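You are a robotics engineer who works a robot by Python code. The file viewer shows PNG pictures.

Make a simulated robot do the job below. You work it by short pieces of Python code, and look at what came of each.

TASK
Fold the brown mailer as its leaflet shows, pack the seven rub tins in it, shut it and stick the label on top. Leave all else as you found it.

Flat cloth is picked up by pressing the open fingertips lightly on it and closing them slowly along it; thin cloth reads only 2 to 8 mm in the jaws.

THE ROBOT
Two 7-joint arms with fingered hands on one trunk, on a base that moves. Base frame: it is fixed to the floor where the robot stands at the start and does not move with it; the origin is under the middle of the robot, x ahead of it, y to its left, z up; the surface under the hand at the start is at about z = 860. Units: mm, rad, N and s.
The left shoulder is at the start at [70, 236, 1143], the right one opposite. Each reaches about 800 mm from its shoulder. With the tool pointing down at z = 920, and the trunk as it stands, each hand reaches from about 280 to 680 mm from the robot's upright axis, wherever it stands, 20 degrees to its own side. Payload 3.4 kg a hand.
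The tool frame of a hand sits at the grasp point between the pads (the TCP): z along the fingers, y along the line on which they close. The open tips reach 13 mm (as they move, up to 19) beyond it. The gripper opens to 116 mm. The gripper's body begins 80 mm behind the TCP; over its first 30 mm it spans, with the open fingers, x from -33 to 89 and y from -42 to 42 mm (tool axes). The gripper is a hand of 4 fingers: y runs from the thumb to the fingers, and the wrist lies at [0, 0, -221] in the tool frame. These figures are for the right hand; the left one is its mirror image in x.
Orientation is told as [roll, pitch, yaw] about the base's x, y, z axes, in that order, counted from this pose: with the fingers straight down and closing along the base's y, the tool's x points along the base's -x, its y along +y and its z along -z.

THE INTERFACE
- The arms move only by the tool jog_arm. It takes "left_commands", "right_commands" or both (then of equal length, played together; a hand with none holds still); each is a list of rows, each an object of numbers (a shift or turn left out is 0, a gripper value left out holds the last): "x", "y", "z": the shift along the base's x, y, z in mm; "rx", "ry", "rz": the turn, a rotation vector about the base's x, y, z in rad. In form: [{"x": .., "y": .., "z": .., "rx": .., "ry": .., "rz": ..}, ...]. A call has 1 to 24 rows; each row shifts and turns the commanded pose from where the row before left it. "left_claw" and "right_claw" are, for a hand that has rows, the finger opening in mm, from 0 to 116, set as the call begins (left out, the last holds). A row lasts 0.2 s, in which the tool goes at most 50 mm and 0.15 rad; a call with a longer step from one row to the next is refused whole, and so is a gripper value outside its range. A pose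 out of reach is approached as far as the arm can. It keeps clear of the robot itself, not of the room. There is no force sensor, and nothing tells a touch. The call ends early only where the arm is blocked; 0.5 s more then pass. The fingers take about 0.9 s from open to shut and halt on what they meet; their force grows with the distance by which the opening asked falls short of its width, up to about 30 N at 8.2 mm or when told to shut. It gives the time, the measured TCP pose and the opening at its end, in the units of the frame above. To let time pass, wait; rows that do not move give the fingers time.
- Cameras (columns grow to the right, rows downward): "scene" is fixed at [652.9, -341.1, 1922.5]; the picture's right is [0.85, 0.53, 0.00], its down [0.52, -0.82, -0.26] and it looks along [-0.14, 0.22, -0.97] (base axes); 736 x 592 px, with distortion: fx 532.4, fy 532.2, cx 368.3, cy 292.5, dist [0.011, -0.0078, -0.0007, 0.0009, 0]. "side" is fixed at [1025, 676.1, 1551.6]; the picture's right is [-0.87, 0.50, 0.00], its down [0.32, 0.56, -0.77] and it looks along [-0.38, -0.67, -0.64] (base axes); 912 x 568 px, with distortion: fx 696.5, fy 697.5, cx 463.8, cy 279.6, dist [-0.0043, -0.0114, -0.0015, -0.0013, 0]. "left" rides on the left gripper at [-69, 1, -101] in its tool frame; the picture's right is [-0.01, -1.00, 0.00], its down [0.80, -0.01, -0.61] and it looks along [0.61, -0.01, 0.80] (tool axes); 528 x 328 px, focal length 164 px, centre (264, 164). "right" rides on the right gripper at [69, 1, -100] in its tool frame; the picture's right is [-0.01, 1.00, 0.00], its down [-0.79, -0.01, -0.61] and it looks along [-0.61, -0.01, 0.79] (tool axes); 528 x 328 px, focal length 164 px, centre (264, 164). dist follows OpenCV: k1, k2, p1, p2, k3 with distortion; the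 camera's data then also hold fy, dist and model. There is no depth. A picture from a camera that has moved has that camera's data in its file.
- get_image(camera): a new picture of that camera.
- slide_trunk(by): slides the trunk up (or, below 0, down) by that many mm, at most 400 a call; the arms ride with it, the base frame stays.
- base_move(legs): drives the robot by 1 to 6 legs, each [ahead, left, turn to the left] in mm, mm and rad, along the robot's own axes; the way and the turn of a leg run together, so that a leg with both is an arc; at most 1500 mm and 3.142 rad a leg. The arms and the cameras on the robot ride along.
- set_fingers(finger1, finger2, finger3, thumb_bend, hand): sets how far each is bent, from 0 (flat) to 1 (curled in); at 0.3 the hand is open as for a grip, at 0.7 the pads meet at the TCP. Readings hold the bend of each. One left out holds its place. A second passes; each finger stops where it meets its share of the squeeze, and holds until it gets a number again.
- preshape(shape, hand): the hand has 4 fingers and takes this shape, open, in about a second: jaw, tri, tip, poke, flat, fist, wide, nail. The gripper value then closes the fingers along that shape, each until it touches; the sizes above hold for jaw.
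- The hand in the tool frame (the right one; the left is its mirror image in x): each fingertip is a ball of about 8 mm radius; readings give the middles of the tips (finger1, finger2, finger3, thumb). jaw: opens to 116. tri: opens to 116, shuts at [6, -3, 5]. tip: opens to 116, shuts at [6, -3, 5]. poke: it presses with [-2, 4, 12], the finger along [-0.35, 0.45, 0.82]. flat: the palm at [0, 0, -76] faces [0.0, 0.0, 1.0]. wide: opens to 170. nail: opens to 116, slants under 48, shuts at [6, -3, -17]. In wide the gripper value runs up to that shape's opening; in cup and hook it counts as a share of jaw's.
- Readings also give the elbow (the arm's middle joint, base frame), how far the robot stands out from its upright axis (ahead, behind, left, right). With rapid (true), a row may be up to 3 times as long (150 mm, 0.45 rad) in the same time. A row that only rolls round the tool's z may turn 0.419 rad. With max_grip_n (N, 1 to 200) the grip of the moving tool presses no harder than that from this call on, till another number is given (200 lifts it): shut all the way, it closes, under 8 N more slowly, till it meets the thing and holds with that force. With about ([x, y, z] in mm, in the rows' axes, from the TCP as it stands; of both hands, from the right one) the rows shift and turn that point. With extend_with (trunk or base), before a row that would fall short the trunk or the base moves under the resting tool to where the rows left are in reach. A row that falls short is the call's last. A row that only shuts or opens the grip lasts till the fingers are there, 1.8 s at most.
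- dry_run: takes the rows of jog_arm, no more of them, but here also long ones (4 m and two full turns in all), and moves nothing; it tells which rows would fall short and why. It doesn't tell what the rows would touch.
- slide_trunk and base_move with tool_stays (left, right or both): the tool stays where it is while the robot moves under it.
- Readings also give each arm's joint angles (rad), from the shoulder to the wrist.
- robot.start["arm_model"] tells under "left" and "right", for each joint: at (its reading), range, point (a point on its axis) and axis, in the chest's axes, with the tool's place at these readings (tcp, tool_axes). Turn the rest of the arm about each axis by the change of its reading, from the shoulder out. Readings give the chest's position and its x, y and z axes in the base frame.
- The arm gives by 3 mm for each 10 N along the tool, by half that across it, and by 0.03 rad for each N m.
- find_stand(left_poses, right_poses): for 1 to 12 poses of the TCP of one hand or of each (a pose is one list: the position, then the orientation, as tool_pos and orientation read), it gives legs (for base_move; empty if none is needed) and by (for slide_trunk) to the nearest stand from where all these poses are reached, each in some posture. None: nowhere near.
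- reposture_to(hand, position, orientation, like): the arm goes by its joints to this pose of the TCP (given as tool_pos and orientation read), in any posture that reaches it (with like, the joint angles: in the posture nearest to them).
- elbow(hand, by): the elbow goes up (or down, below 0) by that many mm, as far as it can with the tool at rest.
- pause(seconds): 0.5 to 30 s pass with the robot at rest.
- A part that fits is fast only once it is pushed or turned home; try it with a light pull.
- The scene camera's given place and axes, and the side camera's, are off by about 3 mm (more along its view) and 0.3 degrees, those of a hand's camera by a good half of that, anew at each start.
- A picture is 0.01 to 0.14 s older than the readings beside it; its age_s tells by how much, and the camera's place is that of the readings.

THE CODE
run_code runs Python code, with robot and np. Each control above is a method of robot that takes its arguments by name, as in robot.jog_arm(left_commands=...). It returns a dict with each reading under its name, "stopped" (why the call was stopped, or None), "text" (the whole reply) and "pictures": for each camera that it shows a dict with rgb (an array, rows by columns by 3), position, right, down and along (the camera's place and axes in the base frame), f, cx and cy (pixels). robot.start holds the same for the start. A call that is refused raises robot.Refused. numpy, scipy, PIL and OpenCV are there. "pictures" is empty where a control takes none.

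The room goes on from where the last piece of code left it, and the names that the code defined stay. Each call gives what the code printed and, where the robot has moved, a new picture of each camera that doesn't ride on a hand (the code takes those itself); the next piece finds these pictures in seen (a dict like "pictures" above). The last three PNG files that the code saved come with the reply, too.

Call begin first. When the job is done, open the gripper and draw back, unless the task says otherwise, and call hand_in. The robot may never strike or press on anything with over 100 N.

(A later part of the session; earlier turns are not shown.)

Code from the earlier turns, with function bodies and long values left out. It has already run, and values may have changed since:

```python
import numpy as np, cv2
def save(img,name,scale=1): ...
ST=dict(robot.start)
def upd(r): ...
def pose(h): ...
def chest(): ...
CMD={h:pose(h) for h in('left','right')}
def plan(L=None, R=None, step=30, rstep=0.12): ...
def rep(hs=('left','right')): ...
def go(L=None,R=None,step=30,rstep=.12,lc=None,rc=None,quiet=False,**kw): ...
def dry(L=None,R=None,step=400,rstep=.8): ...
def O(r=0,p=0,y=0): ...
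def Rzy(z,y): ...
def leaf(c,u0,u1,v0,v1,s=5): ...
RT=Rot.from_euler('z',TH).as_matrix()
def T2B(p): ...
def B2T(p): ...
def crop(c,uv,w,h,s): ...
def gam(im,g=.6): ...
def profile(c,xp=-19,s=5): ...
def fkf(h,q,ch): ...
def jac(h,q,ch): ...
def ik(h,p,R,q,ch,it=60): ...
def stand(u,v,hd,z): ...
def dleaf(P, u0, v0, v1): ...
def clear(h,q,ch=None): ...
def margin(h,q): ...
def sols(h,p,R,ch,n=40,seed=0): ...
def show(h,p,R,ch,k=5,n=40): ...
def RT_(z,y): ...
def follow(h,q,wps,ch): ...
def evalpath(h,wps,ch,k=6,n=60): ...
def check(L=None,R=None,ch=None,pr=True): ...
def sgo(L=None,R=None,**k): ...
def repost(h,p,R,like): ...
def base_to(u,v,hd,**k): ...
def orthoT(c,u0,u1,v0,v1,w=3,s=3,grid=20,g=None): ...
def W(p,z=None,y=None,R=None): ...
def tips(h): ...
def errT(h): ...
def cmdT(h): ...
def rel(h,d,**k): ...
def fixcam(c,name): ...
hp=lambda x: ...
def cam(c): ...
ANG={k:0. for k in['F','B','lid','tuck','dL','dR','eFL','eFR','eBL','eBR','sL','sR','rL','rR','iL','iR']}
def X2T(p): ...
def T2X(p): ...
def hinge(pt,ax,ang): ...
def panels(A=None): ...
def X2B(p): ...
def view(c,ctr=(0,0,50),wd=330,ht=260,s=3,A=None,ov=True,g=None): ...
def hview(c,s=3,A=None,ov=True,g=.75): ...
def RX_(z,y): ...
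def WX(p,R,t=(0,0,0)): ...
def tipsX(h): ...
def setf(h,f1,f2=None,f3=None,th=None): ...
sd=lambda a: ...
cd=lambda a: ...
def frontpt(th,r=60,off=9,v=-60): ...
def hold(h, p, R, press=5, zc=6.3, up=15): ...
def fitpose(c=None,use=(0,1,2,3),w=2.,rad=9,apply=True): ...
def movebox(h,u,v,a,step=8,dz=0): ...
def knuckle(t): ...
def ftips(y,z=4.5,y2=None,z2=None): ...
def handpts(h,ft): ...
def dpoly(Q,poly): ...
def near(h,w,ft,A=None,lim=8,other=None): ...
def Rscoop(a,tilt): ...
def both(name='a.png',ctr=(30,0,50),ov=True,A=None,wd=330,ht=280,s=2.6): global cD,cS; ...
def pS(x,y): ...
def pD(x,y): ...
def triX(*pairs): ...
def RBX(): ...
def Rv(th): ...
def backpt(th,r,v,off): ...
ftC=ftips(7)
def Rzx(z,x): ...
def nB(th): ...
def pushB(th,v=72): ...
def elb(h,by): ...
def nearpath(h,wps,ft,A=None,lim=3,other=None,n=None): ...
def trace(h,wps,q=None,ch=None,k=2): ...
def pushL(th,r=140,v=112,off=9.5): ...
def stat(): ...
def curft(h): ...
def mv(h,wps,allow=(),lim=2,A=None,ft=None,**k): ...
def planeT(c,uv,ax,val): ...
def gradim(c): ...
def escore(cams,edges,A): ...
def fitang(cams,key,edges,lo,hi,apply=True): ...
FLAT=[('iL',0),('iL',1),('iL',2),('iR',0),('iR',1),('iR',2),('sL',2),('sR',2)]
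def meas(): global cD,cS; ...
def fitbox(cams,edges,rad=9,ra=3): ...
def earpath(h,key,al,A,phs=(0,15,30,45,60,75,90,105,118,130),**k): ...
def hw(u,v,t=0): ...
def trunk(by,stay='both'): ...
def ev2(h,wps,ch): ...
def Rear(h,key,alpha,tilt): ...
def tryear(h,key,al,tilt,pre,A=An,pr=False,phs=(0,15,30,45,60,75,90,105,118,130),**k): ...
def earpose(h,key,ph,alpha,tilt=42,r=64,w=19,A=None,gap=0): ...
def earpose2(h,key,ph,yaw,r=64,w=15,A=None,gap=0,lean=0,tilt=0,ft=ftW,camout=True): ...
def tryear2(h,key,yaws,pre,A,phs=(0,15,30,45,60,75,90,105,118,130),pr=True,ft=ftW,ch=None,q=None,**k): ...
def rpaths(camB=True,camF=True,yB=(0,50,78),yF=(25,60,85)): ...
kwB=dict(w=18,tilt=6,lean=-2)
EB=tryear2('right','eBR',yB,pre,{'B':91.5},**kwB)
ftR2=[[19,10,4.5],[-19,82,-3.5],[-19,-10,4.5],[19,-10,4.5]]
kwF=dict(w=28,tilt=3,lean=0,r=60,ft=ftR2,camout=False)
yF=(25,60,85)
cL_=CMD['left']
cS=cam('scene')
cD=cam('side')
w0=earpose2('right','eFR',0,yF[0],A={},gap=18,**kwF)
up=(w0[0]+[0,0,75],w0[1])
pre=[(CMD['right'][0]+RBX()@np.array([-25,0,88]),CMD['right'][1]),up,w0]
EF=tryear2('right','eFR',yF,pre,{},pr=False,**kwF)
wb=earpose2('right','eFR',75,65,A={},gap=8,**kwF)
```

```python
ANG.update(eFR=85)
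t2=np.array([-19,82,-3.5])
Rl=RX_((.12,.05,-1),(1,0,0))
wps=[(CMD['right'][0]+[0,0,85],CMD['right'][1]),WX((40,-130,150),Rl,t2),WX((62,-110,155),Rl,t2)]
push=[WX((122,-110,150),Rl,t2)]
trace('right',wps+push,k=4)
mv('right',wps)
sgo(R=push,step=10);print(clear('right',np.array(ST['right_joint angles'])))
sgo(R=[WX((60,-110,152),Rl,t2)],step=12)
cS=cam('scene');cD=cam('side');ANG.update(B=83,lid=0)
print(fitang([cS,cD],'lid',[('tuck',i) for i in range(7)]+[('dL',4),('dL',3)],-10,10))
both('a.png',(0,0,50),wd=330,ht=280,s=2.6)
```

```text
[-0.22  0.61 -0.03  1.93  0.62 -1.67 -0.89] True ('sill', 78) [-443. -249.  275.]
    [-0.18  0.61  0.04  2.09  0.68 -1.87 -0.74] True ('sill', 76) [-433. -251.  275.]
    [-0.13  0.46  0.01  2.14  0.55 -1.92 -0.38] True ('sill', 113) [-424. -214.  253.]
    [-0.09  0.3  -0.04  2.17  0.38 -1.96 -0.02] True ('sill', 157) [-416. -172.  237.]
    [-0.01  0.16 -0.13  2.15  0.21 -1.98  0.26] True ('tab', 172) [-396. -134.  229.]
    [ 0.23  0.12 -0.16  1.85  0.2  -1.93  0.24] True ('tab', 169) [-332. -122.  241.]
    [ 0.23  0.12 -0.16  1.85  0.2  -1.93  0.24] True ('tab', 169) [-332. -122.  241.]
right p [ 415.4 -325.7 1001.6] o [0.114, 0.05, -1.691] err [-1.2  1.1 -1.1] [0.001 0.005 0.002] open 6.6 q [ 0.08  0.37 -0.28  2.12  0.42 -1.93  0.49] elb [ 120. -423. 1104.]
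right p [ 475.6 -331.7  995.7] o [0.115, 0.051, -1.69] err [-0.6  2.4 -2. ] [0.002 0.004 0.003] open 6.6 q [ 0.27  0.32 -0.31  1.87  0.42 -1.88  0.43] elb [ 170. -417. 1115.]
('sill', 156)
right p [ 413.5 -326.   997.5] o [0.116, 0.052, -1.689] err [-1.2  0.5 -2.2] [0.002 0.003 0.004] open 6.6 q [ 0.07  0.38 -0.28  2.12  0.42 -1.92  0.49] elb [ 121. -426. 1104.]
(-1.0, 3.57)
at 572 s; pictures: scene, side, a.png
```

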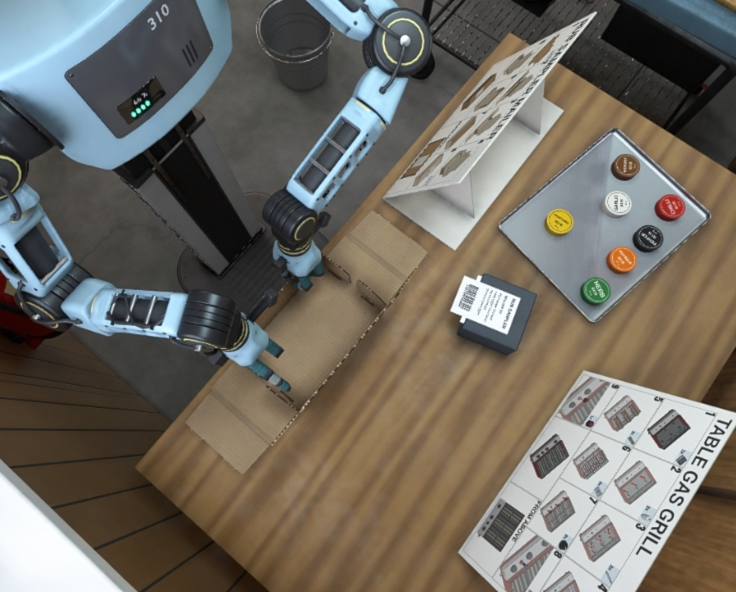

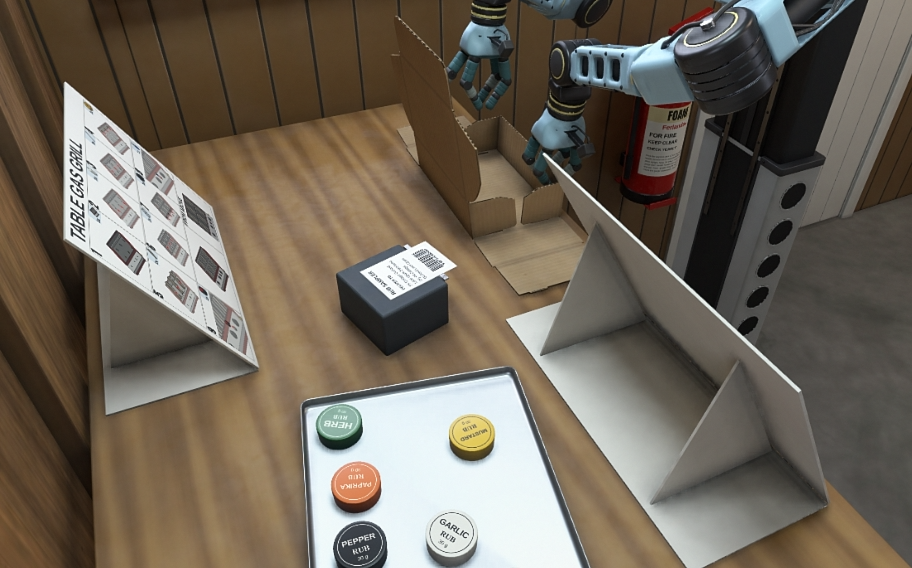

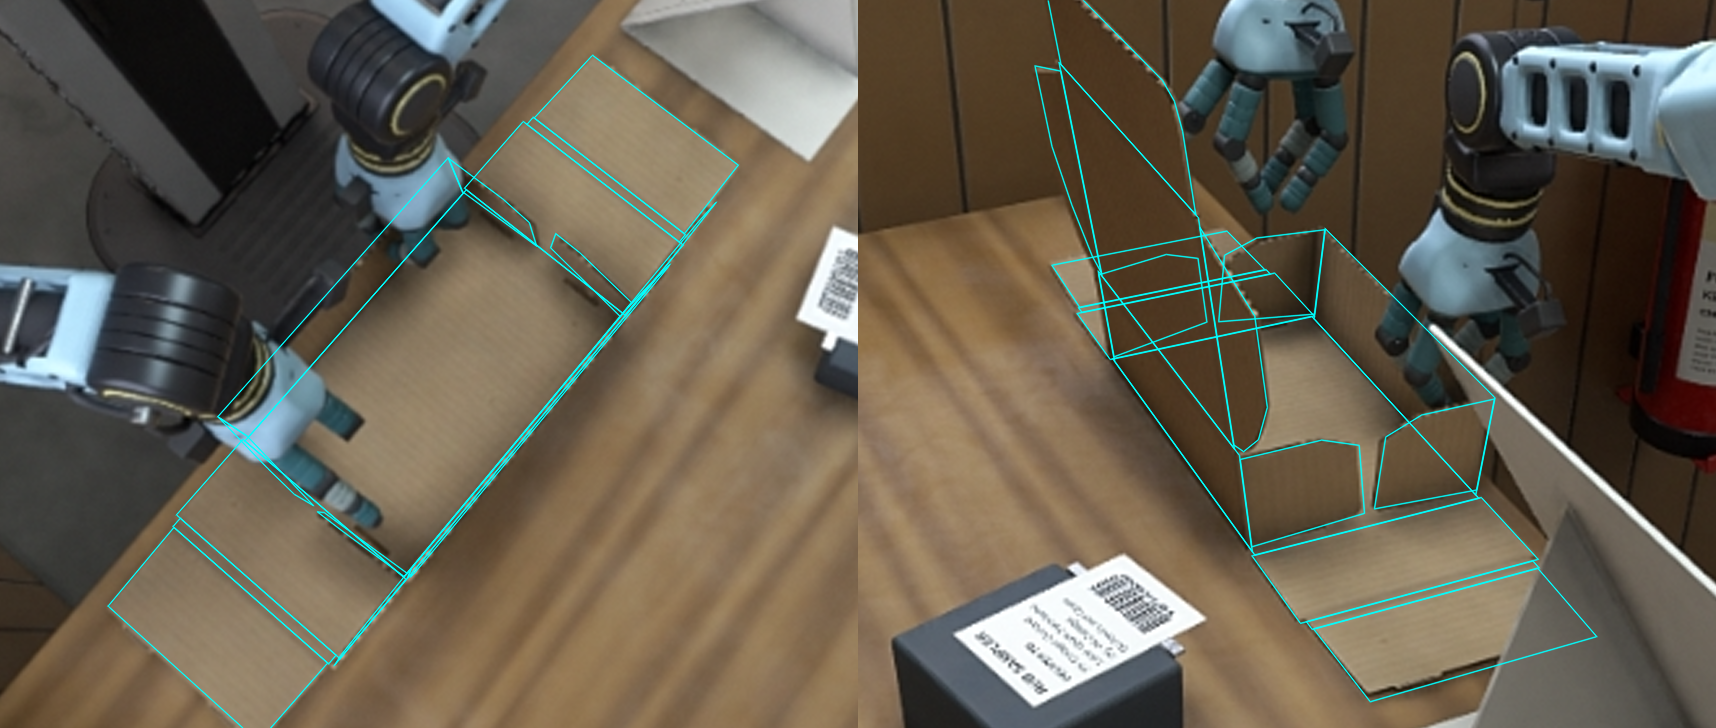

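```python
ft2=[[19,82,-3.5],[-19,82,-3.5],[-19,-10,4.5],[19,-10,4.5]]
t1=np.array([19,82,-3.5])
Rf=RX_((sd(38),0,-cd(38)),(1,0,0))
def sidept(th,r,off,u,s=-1): return np.array([u,s*(131+r*cd(th)+off*sd(th)),1.5+r*sd(th)-off*cd(th)])
pre=[WX((-40,-190,130),RX_((.3,0,-1),(1,0,0)),t1),WX((-120,-193,60),Rf,t1),WX((-120,-193,11),Rf,t1),WX((-62,-193,11),Rf,t1)]
ths=[20,35,50,65,80,90]
arc=[WX(sidept(t,60,9.5+5*cd(t),-62),Rf,t1) for t in ths]
for t,w in zip(ths,arc): print(t,np.round(T2X(B2T(w[0]))),near('right',w,ft2,{'sR':t},lim=7,other=(CMD['left'],ftC)))
print(near('right',pre[3],ft2,lim=15))
nearpath('right',pre[:3],ft2,lim=6)
trace('right',pre+arc,k=3)
```

```text
20 [-124. -211.  -45.] ['sR-dist0 -3', 'sR-tip0 5', 'rR-dist0 4', 'table-tip0 1']
35 [-124. -207.  -28.] ['sR-dist0 -2', 'sR-tip0 5', 'rR-dist0 2']
50 [-124. -198.  -14.] ['sR-dist0 -2', 'sR-tip0 4', 'rR-dist0 2']
65 [-124. -186.   -2.] ['sR-dist0 -1', 'sR-tip0 3', 'rR-dist0 1']
80 [-124. -171.    6.] ['sR-dist0 -1', 'sR-tip0 1', 'rR-dist0 1']
90 [-124. -160.    8.] ['F-dist0 4', 'eFR-tip0 2', 'eFR-dist0 3', 'sR-dist0 -0', 'sR-tip0 0', 'rR-dist0 2']
['sR-tip0 0', 'sR-dist0 4', 'rR-tip0 6', 'rR-dist0 9', 'iR-tip1 0', 'iR-dist1 4', 'table-tip0 3']
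near right {}
    [-0.03  0.42 -0.23  2.19  0.42 -1.87  0.48] True ('sill', 130) [-398. -199.  245.]
    [-0.35  0.54 -0.04  2.34  0.45 -1.67  0.41] True ('sill', 95) [-474. -232.  267.]
    [-0.72  0.56  0.21  2.41  0.47 -1.4   0.3 ] True ('sill', 85) [-550. -242.  307.]
    [-1.03  0.38  0.19  2.32  0.27 -0.79  0.2 ] True ('tab', 104) [-622. -199.  345.]
    [-1.05  0.29  0.11  2.04  0.19 -0.34  0.14] True ('tab', 95) [-632. -174.  343.]
    [-0.87  0.3   0.07  1.91  0.19 -0.38  0.13] True ('tab', 51) [-601. -176.  308.]
    [-0.84  0.3   0.07  1.96  0.19 -0.46  0.14] True ('tab', 37) [-594. -175.  302.]
    [-0.88  0.19  0.04  2.12  0.08 -0.58  0.14] True ('tab', 55) [-609. -146.  306.]
    [-0.89  0.16  0.03  2.14  0.04 -0.59  0.14] True ('tab', 56) [-611. -136.  305.]
at 572 s; pictures: none, as the robot has not moved
```

```python
mv('right',pre[:1])
print(setf('right',.12,.12,.68,.68))
mv('right',pre[1:3],step=25);print(np.round(tipsX('right'),1),clear('right',np.array(ST['right_joint angles'])))
Lh=CMD['left']
rel('left',(1.5,0,30),step=5)
both('a.png',(0,0,50),wd=330,ht=280,s=2.6)
cR=cam('right');save(hview(cR,2.4),'b.png')
```

```text
right p [ 304.4 -432.5  962. ] o [0.287, -0.001, -1.689] err [ 0.   0.  -1.1] [-0.     0.005  0.004] open 6.6 q [-0.72  0.55  0.21  2.42  0.47 -1.4   0.3 ] elb [ -63. -462. 1169.]
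[[ 19.5  78.3  -2.1]
 [-18.4  82.   -3.3]
 [-19.4 -11.6   5. ]
 [ 18.8 -12.1   5.1]]
right p [ 236.2 -426.6  816.7] o [0.662, 0.003, -1.69] err [-3.4  1.  -1.1] [0.003 0.001 0.003] open 78.5 q [-0.99  0.29  0.08  1.93  0.19 -0.29  0.13] elb [-128. -387. 1189.]
[[-124.  -192.9   11.1]
 [-123.2 -229.8    9.7]
 [-192.  -230.8  -54.4]
 [-192.4 -192.6  -54.7]] ('tab', 93)
left p [ 374.6 -159.2  935.5] o [-0.064, 0.151, 1.463] err [-0.2  2.1  0.3] [-0.002  0.002 -0.002] open 0.0 q [ 1.17  0.29 -1.84  1.79 -2.12  1.16  1.65] elb [ 387.  167. 1245.]
at 580 s; pictures: scene, side, a.png, b.png
```

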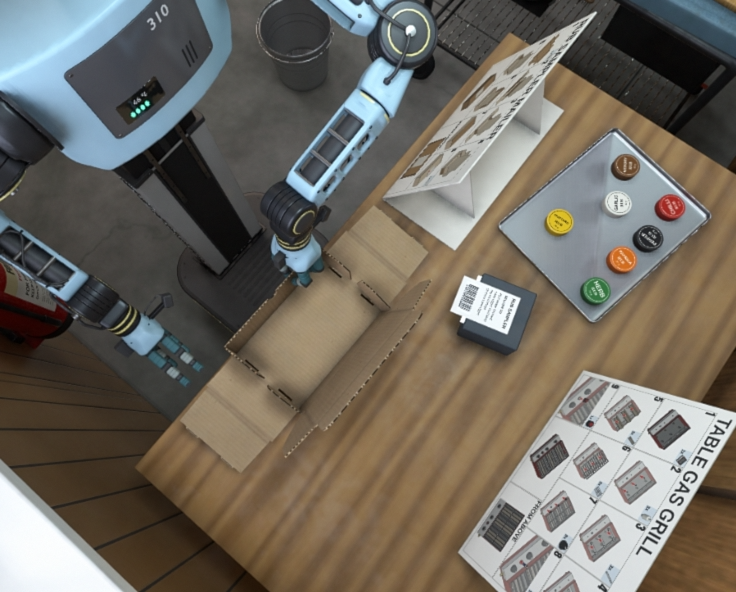

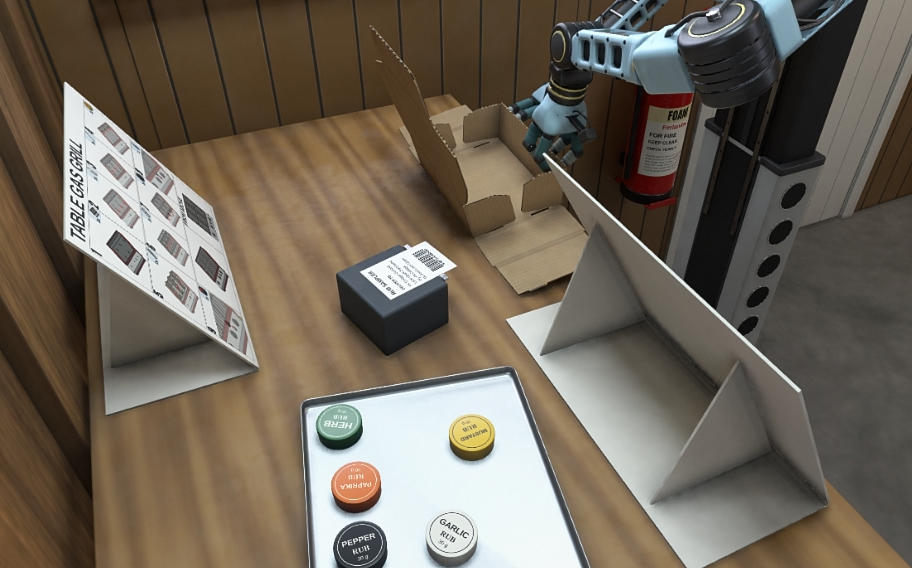

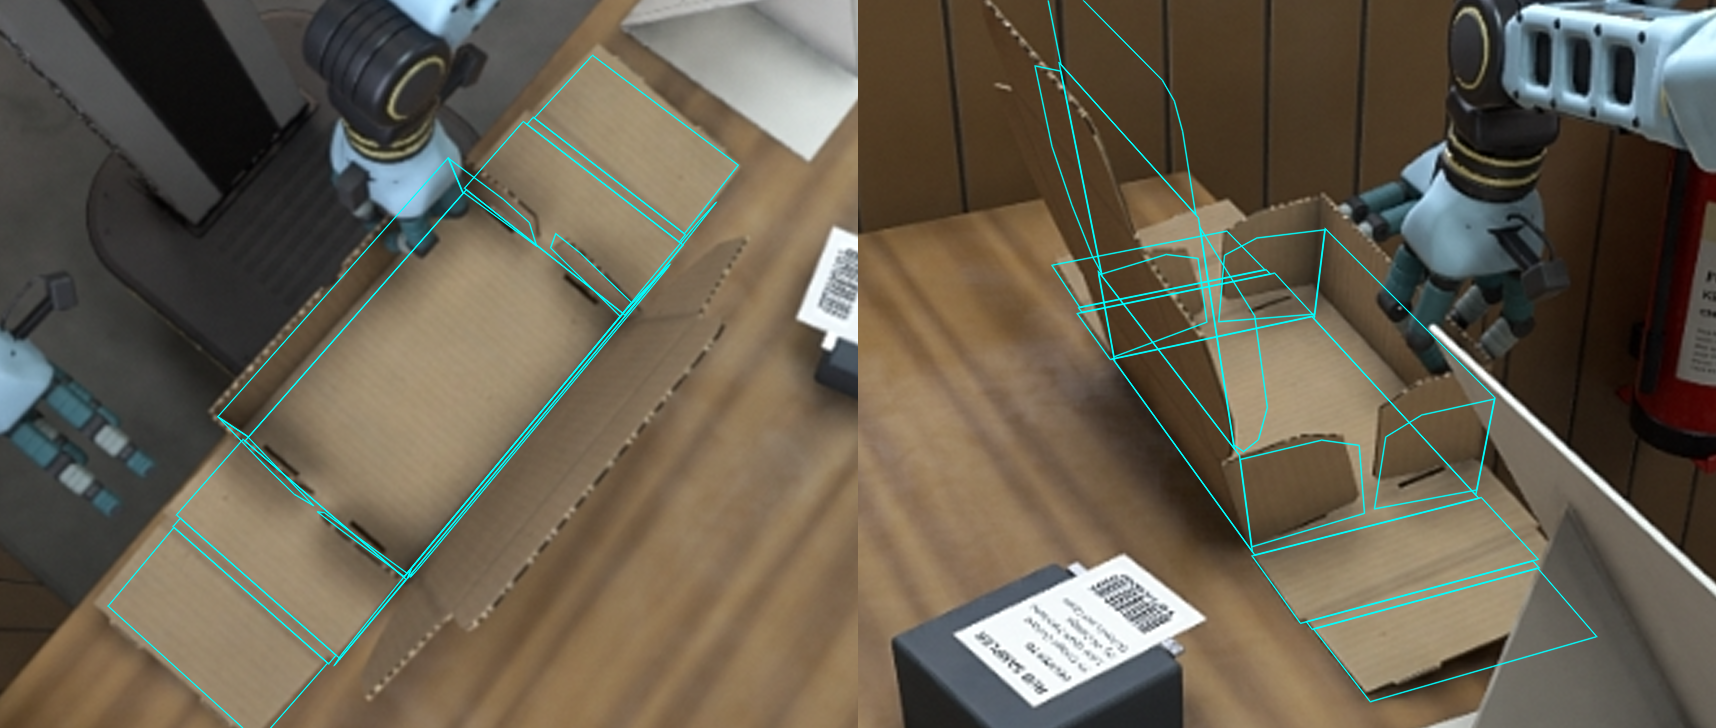

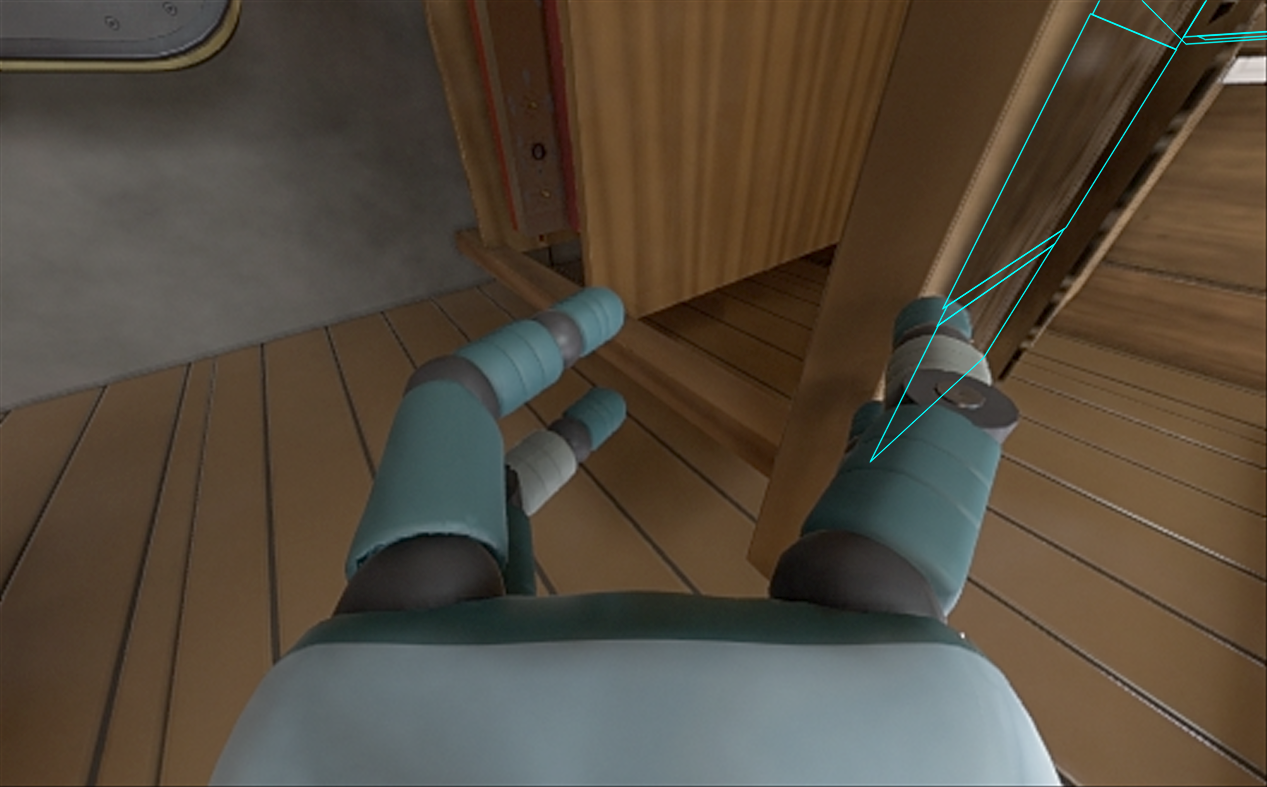

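```python
sgo(R=[WX((-60,-193,12),Rf,t1)],step=12);print(np.round(tipsX('right'),1))
sgo(L=[Lh],R=[WX((-60,-192,16),Rf,t1)],step=5)
arc=[WX(sidept(t,60,9.5+5*cd(t),-60),Rf,t1) for t in ths]
sgo(R=arc[:3],step=7)
both('a.png',(0,-60,50),A={'sR':52},wd=300,ht=260,s=2.8)
```

```text
right p [ 297.3 -435.1  816.9] o [0.66, 0.004, -1.689] err [-1.8 -0.2 -1.9] [0.004 0.003 0.004] open 78.3 q [-0.81  0.31  0.06  1.9   0.2  -0.43  0.13] elb [ -95. -396. 1157.]
[[ -62.2 -193.9   11.1]
 [ -61.4 -230.8    9.7]
 [-130.3 -231.8  -54.2]
 [-130.8 -193.6  -54.5]]
left p [ 372.9 -161.2  909.5] o [-0.068, 0.156, 1.465] err [-0.4 -0.1  4.3] [-0.007 -0.001  0.   ] open 0.0 q [ 1.12  0.27 -1.86  1.74 -2.17  1.11  1.65] elb [ 379.  164. 1232.]
right p [ 297.9 -434.2  820.9] o [0.657, 0.001, -1.691] err [-1.4 -0.3 -1.9] [0.002 0.006 0.002] open 80.8 q [-0.82  0.31  0.06  1.91  0.2  -0.44  0.13] elb [ -96. -397. 1157.]
right p [ 298.3 -422.7  843.9] o [0.658, 0.005, -1.691] err [-2.5 -1.4 -2.1] [0.006 0.005 0.002] open 80.6 q [-0.86  0.28  0.07  2.02  0.17 -0.51  0.14] elb [-106. -384. 1163.]
at 586 s; pictures: scene, side, a.png
```

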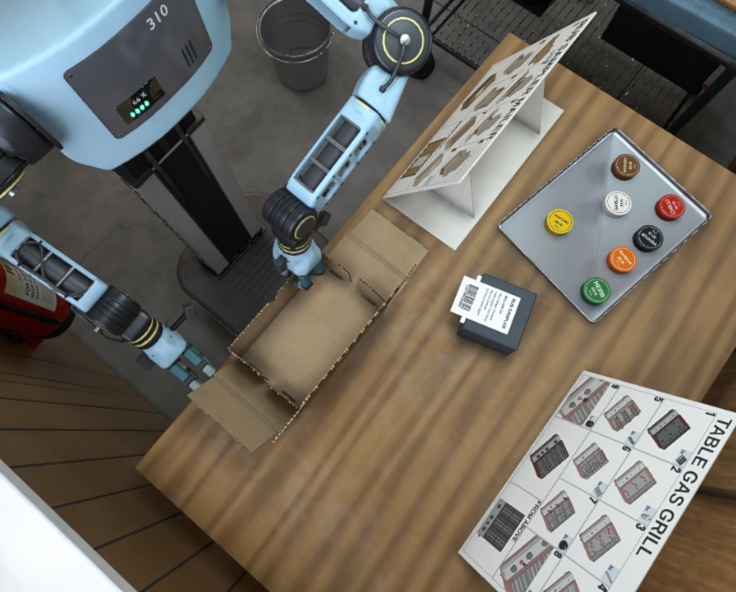

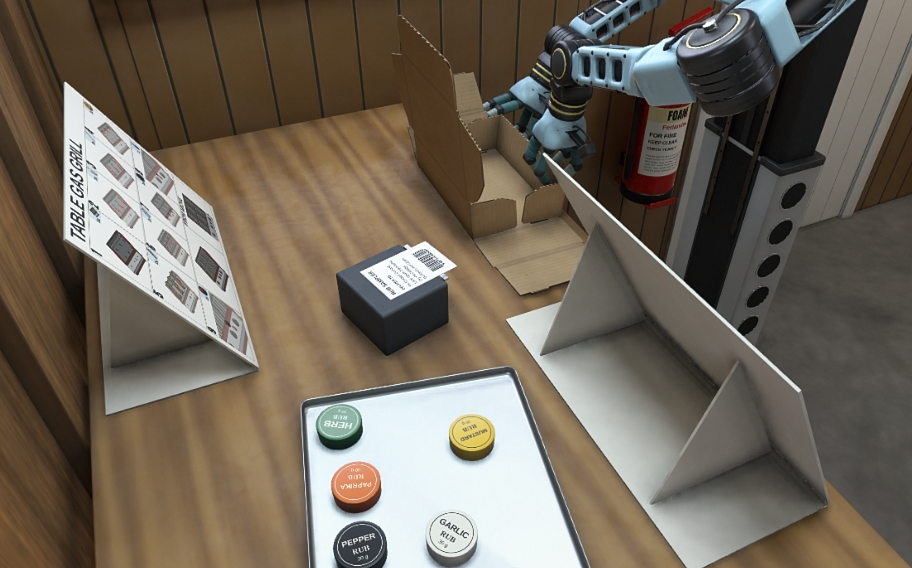

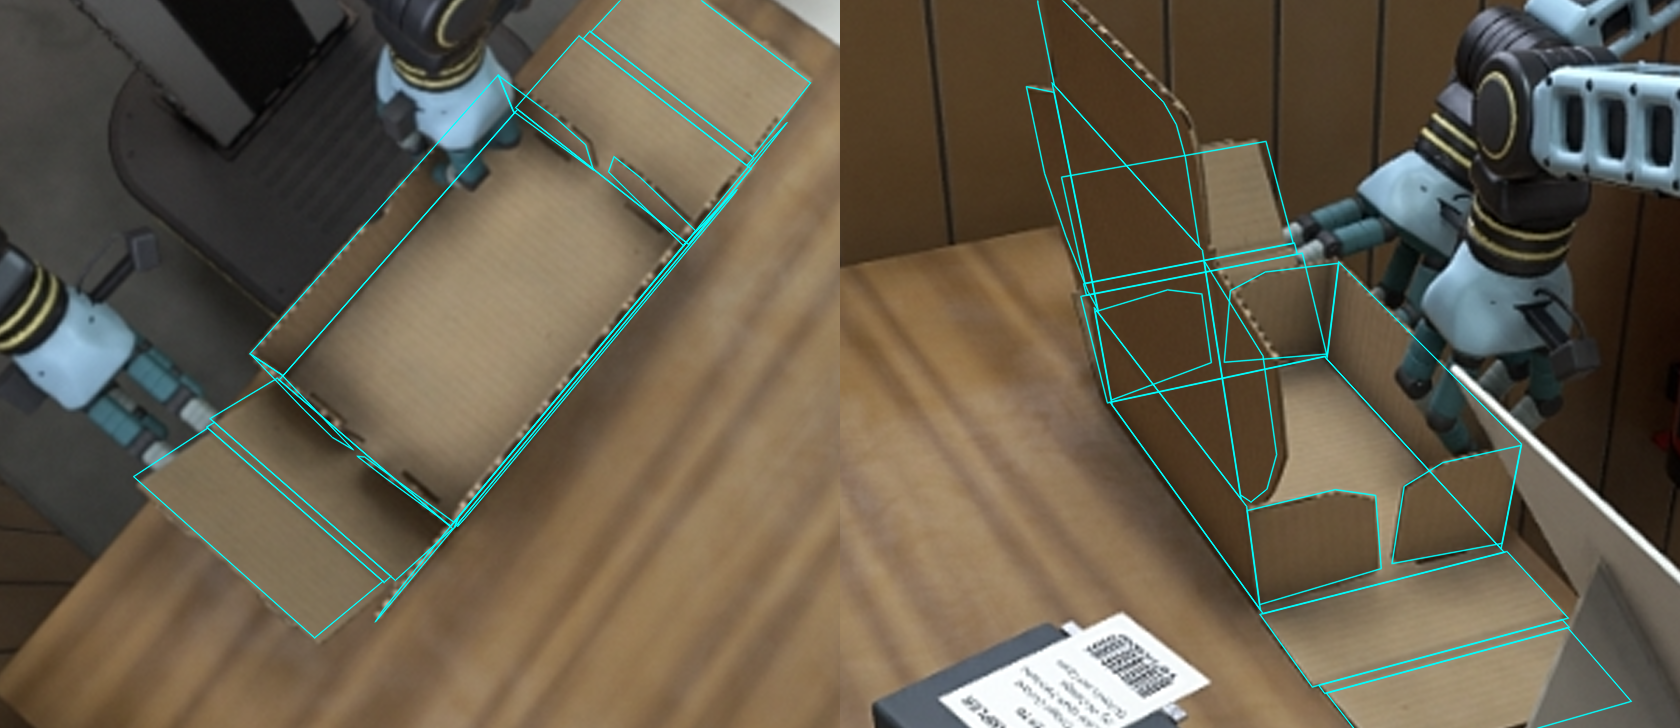

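```python
sgo(R=arc[3:],step=6);print(np.round(tipsX('right'),1))
ANG.update(B=84.5)
both('b.png',(0,-60,50),A={'sR':89},wd=300,ht=260,s=2.8)
back=[WX(sidept(t,60,9.5+5*cd(t),-60),Rf,t1) for t in (75,60,45,35)]
sgo(R=back,step=10)
cS=cam('scene');cD=cam('side')
print(fitang([cS,cD],'sR',[('iR',0),('iR',1),('iR',2),('sR',0),('sR',2)],35,80))
both('a.png',(0,-60,50),wd=300,ht=260,s=2.8)
```

```text
right p [ 304.  -383.8  865.8] o [0.659, 0.007, -1.693] err [-1.5 -1.  -2.5] [ 0.007  0.003 -0.   ] open 80.4 q [-0.88  0.16  0.02  2.13  0.04 -0.59  0.14] elb [-112. -354. 1165.]
[[ -59.9 -142.6   61. ]
 [ -61.1 -179.5   58.5]
 [-130.  -180.    -5.4]
 [-130.3 -141.8   -5.5]]
right p [ 298.9 -429.4  830.6] o [0.66, 0.005, -1.688] err [-0.9  0.5 -0.9] [0.005 0.003 0.005] open 83.3 q [-0.83  0.3   0.07  1.96  0.19 -0.46  0.14] elb [ -98. -391. 1161.]
(52.5, 1.7)
at 590 s; pictures: scene, side, b.png, a.png
```

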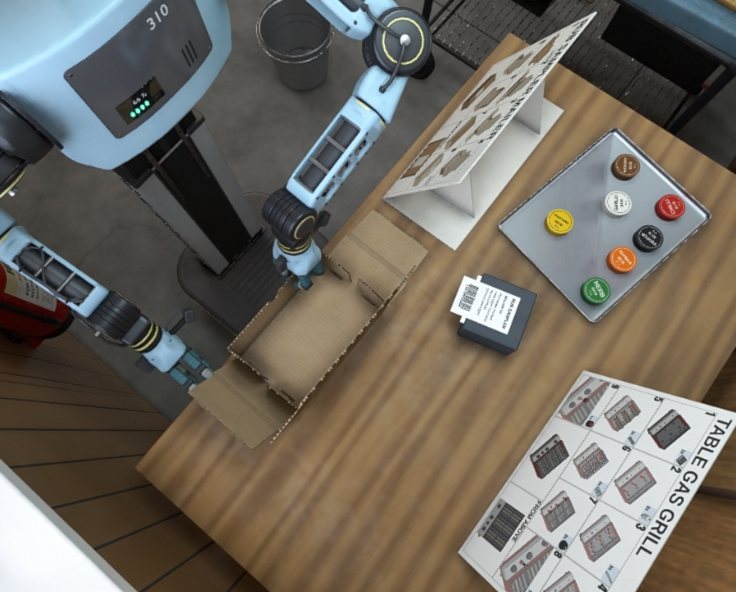

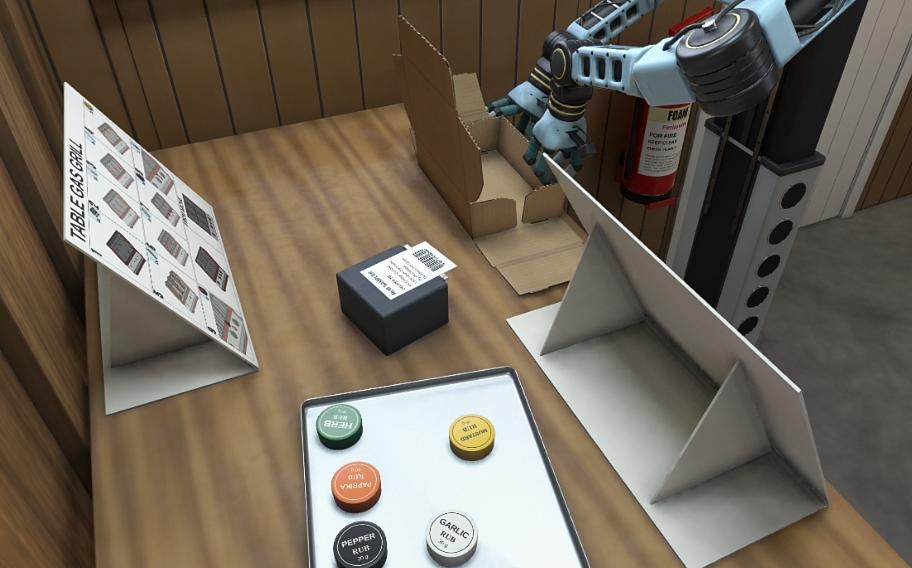

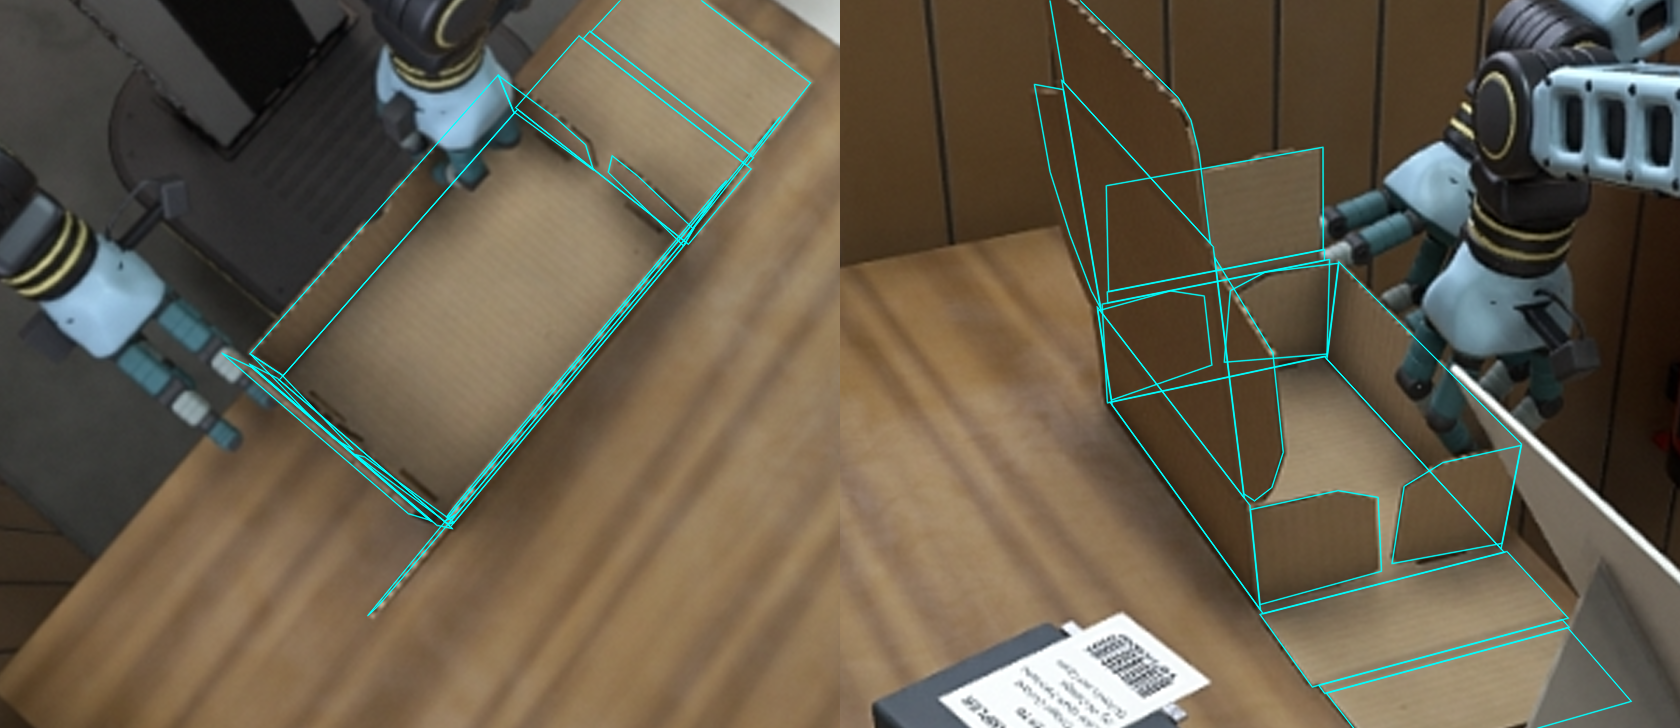

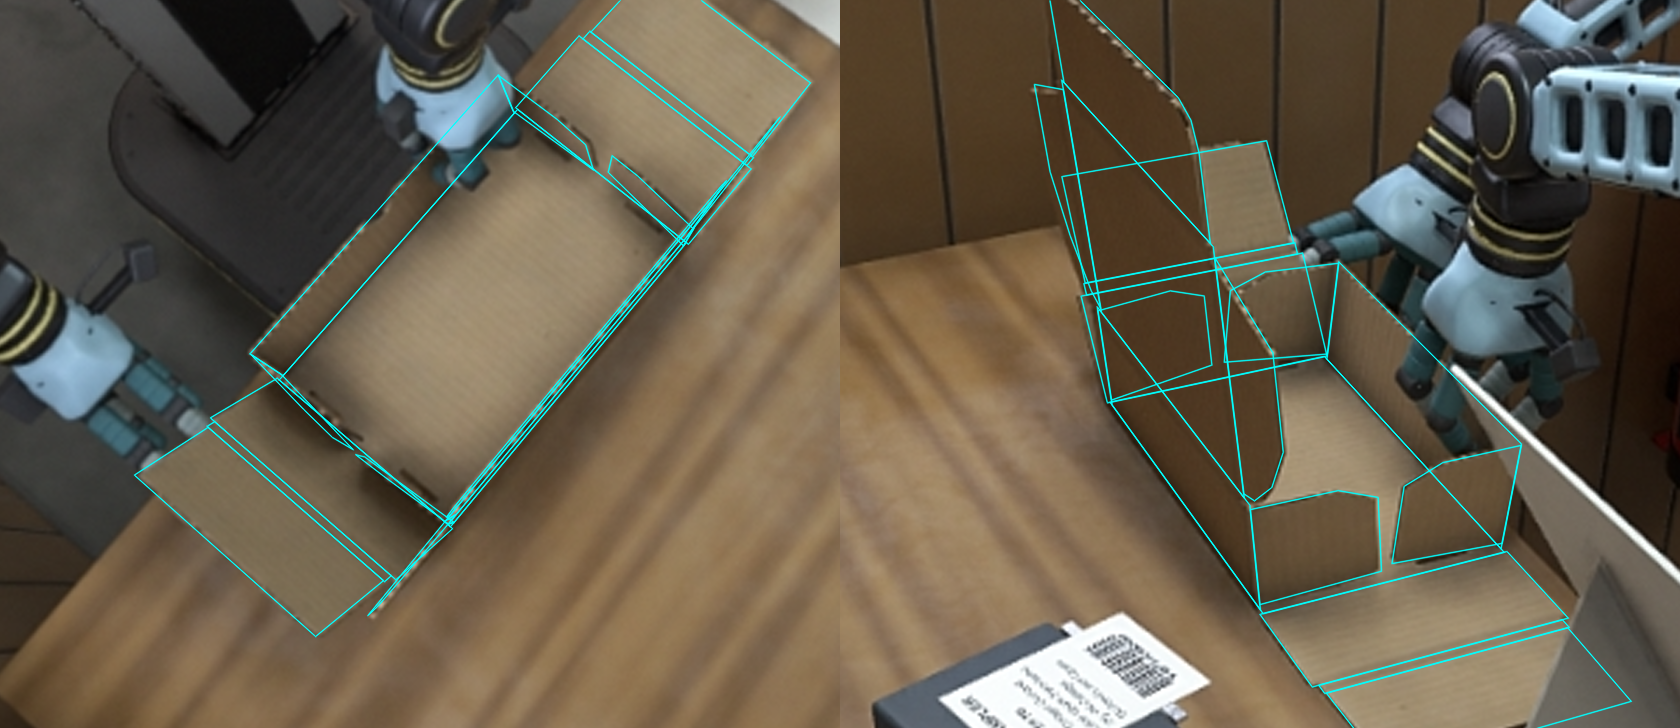

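```python
Rr=RX_((sd(4),.15,-1),(1,0,0))
p,R=CMD['right']
w_=[(p+RBX()@np.array([-40,0,0]),R),(p+RBX()@np.array([-40,30,70]),R)]
mv('right',w_,allow=('iR','sR','rR'))
go(R=[(None,None)],rc=50,quiet=True);upd(robot.pause(seconds=.9));print(ST['right_fingertips'])
wps=[WX((-135,-130,100),RX_((.35,.1,-1),(1,0,0))),WX((-88,-62,108),Rr)]
trace('right',wps+[WX((-84,-62,50),Rr)],k=3)
mv('right',wps)
e=errT('right')
mv('right',[(WX((-83,-62,50),Rr)[0]-RT@np.array([e[0],e[1],0])*.7,Rr)],step=15)
print(np.round(tipsX('left'),1),np.round(tipsX('right'),1))
```

```text
right p [ 261.8 -394.9  900.7] o [0.656, 0.002, -1.691] err [-1.9  0.3 -0.8] [0.003 0.007 0.002] open 84.0 q [-1.09  0.2   0.1   2.3   0.1  -0.55  0.14] elb [-142. -361. 1208.]
[[19.3, 33.5, 5.3], [-19.1, 34.4, 5.0], [-18.2, -33.1, 5.1], [19.4, -33.7, 4.8]]
    [-1.05  0.23  0.09  2.38  0.14 -0.75  0.15] True ('tab', 113) [-637. -155.  340.]
    [-0.74  0.28  0.04  2.5   0.25 -1.39  0.23] True ('tab', 138) [-578. -167.  285.]
    [-0.34  0.22 -0.14  2.33  0.26 -1.78  0.33] True ('tab', 137) [-482. -148.  236.]
    [-0.25  0.19 -0.2   2.14  0.26 -1.75  0.32] True ('tab', 100) [-459. -137.  230.]
    [-0.25  0.19 -0.2   2.08  0.25 -1.68  0.31] True ('tab', 81) [-461. -137.  230.]
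right p [ 350.6 -287.9  966.6] o [0.066, 0.149, -1.691] err [-1.   2.3 -1.4] [0.    0.003 0.002] open 49.9 q [-0.23  0.17 -0.19  2.25  0.26 -1.88  0.34] elb [  46. -363. 1089.]
right p [ 355.8 -292.7  907.1] o [0.066, 0.151, -1.691] err [-1.5 -0.3 -2.9] [0.002 0.003 0.002] open 49.9 q [-0.26  0.18 -0.2   2.08  0.25 -1.68  0.3 ] elb [  36. -368. 1091.]
[[-89.   90.2  43.5]
 [-88.8  51.2  48.8]
 [-76.8  51.7  48.9]
 [-77.4  89.1  43.6]] [[ -49.8  -44.4   47. ]
 [ -48.9  -82.4   41.5]
 [-116.2  -80.9   37.2]
 [-116.9  -43.8   43.1]]
at 596 s; pictures: scene, side
```

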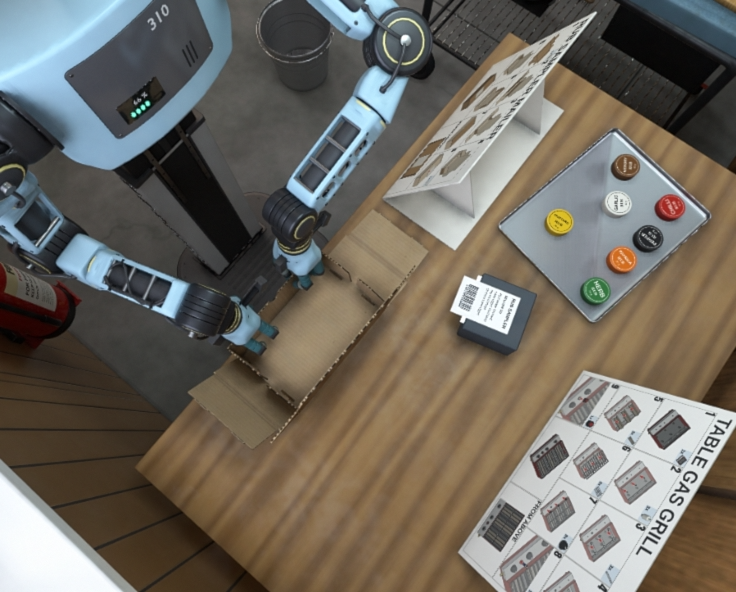

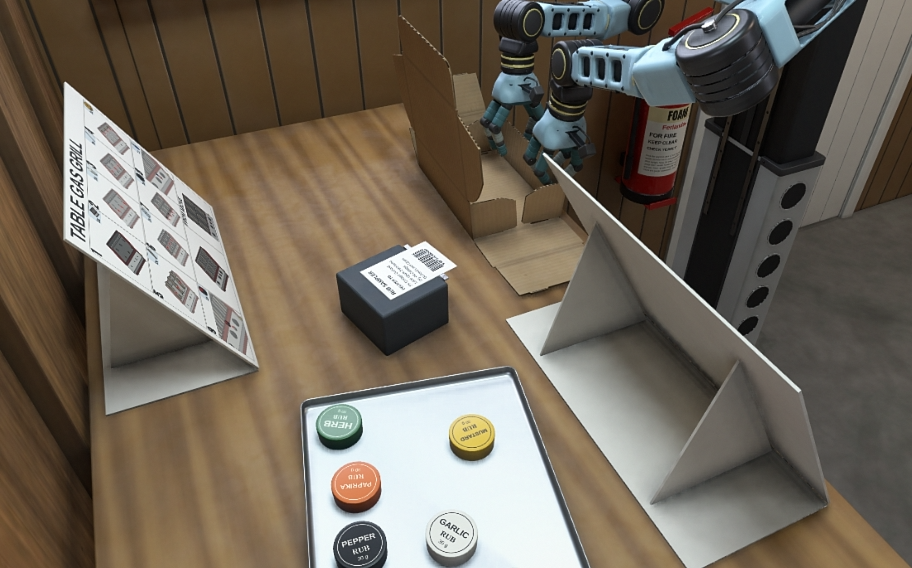

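```python
def pinch(h):
    k='L' if h=='left' else 'R';c='lc' if h=='left' else 'rc'
    go(**{k:[(None,None)],c:12},quiet=True);upd(robot.pause(seconds=.6))
    go(**{k:[(None,None)],c:0},max_grip_n=200,quiet=True);upd(robot.pause(seconds=.8))
def letgo(h,op=50,up=3.5):
    k='L' if h=='left' else 'R';c='lc' if h=='left' else 'rc'
    if up: rel(h,(0,0,up),quiet=True,step=3)
    go(**{k:[(None,None)],c:op},quiet=True);upd(robot.pause(seconds=.8))
pinch('right');letgo('left')
mv('left',[(CMD['left'][0]+RT@np.array([-8,5,62]),None)],step=20)
movebox('right',-66,-10,0,step=10)
cS=cam('scene');cD=cam('side');fitpose(cS)
ft3=[[-19,10,4.5],[19,10,4.5],[19,-82,-3.5],[-19,-82,-3.5]];t3=np.array([19,-82,-3.5])
RfL=RX_((sd(38),0,-cd(38)),(-1,0,0))
pre=[WX((-40,190,130),RX_((.3,0,-1),(-1,0,0)),t3),WX((-120,195,60),RfL,t3),WX((-120,195,11.5),RfL,t3),WX((-60,195,11.5),RfL,t3)]
arc=[WX(sidept(t,60,9.5+5*cd(t),-60,1),RfL,t3) for t in ths]
nearpath('left',pre[:3],ft3,lim=6)
trace('left',pre+arc,k=3)
```

```text
left p [ 366.5 -153.6  969.6] o [-0.064, 0.151, 1.462] err [ 0.6  1.7 -1.1] [-0.002  0.002 -0.003] open 49.7 q [ 1.22  0.33 -1.8   1.92 -2.09  1.23  1.7 ] elb [ 388.  176. 1260.]
right p [ 353.6 -335.5  908.9] o [0.066, 0.149, -1.68] err [-2.   1.4 -1.1] [ 0.     0.003 -0.004] open 0.0 q [-0.28  0.24 -0.08  2.08  0.35 -1.67  0.22] elb [  32. -387. 1097.]
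slot 0 [1.  2.5] 0.87; slot 1 [1.75 2.25] 0.88; slot 2 [-0.5  2. ] 0.26; slot 3 [1.  0.5] 0.87; 
pose [-64.9  -8.2] -0.16
near left {}
    [ 1.23  0.37 -1.85  2.   -2.18  1.27  1.76] True ('tab', 140) [-170.  453.  404.]
    [ 1.25  0.49 -2.    2.22 -2.45  1.41  1.94] True ('tab', 135) [-180.  484.  408.]
    [ 1.27  0.16 -2.42  2.15 -2.76  1.47  2.45] True ('tab', 99) [-163.  403.  399.]
    [ 1.06 -0.03 -2.57  1.89 -2.86  1.57  2.61] False ('tab', 87) [-192.  355.  344.]
    [ 1.07 -0.01 -2.57  1.75 -2.86  1.42  2.56] False ('tab', 41) [-189.  360.  347.]
    [ 1.14 -0.01 -2.57  1.78 -2.86  1.39  2.57] False ('tab', 28) [-180.  360.  362.]
    [ 1.18 -0.06 -2.48  1.84 -2.78  1.45  2.52] True ('tab', 49) [-175.  345.  375.]
    [ 1.18 -0.08 -2.46  1.82 -2.76  1.46  2.5 ] True ('tab', 51) [-176.  338.  374.]
at 607 s; pictures: scene, side
```

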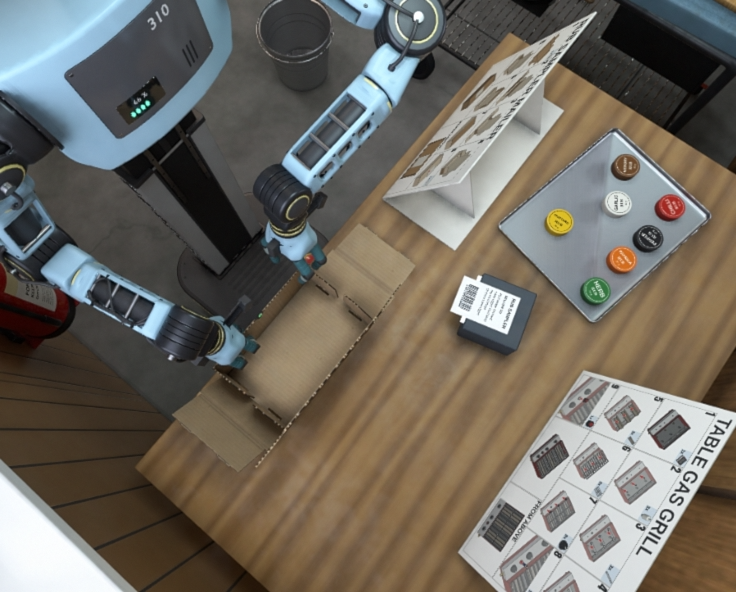

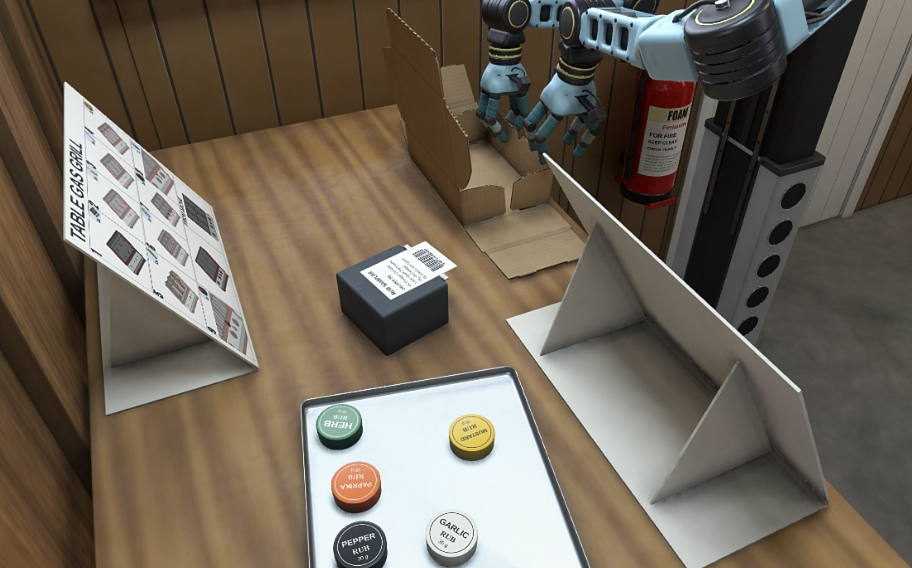

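```python
ch=chest()
res=evalpath('left',pre+arc,ch,k=6,n=60)
print()
RfL2=RX_((sd(38),0,-cd(38)),(1,0,0));t4=np.array([-19,82,-3.5])
pre2=[WX((-40,190,130),RX_((.3,0,-1),(1,0,0)),t4),WX((-120,195,60),RfL2,t4),WX((-120,195,11.5),RfL2,t4),WX((-60,195,11.5),RfL2,t4)]
arc2=[WX(sidept(t,60,9.5+5*cd(t),-60,1),RfL2,t4) for t in ths]
res2=evalpath('left',pre2+arc2,ch,k=6,n=60)
```

```text
left m0.29 ('tab', 23) [ 0.51  0.56 -1.36  2.22  0.33 -1.71 -1.72] [-292.  501.  286.] -> [ 0.38  0.36 -1.66  1.82 -0.32 -1.49 -1.46]
   left m0.29 ('tab', 23) [ 1.08  0.54 -1.86  2.22  0.62 -1.5  -1.32] [-202.  497.  375.] -> [ 0.83  0.22 -2.11  1.82  0.04 -1.55 -1.04]
   left m0.25 ('tab', 23) [-0.16  0.21 -0.8   2.22 -0.19 -1.75 -2.37] [-442.  417.  227.] -> [-0.26  0.21 -1.02  1.82 -0.72 -1.2  -1.96]
   left m0.25 ('tab', 23) [ 0.24  0.48 -1.13  2.22  0.16 -1.76 -1.94] [-345.  483.  255.] -> [ 0.14  0.35 -1.42  1.82 -0.47 -1.41 -1.65]
   left m0.10 ('tab', 23) [-0.35  0.01 -0.67  2.22  2.76  1.68  0.53] [-490.  364.  234.] -> [-0.45  0.07 -0.83  1.82  2.31  1.05  1.  ]
   left m0.07 ('tab', 23) [-0.59 -0.33 -0.55  2.22  2.52  1.5   0.19] [-538.  277.  274.] -> [-0.69 -0.22 -0.58  1.82  2.17  0.77  0.73]

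   left m0.29 ('tab', 23) [ 0.57  0.57 -1.41  2.22  0.36 -1.69  1.47] [-281.  503.  294.] -> [ 0.43  0.36 -1.71  1.82 -0.28 -1.5   1.72]
   left m0.29 ('tab', 23) [ 0.84  0.58 -1.65  2.22  0.51 -1.6   1.66] [-237.  505.  334.] -> [ 0.65  0.3  -1.93  1.82 -0.12 -1.54  1.92]
   left m0.29 ('tab', 23) [-0.35  0.01 -0.67  2.22 -0.38 -1.68  0.53] [-490.  364.  234.] -> [-0.45  0.07 -0.83  1.82 -0.83 -1.05  1.01]
   left m0.24 ('tab', 23) [ 0.14  0.43 -1.04  2.22  0.08 -1.77  1.11] [-366.  472.  245.] -> [ 0.05  0.34 -1.33  1.82 -0.53 -1.37  1.42]
   left m0.16 ('tab', 23) [-0.53 -0.24 -0.57  2.22 -0.56 -1.55  0.27] [-529.  299.  261.] -> [-0.64 -0.14 -0.64  1.82 -0.94 -0.85  0.81]
   left m0.11 ('tab', 23) [ 1.33  0.45 -2.07  2.22  0.73 -1.36  1.99] [-171.  476.  425.] -> [ 1.01  0.09 -2.29  1.82  0.21 -1.52  2.3 ]
at 607 s; pictures: none, as the robot has not moved
```

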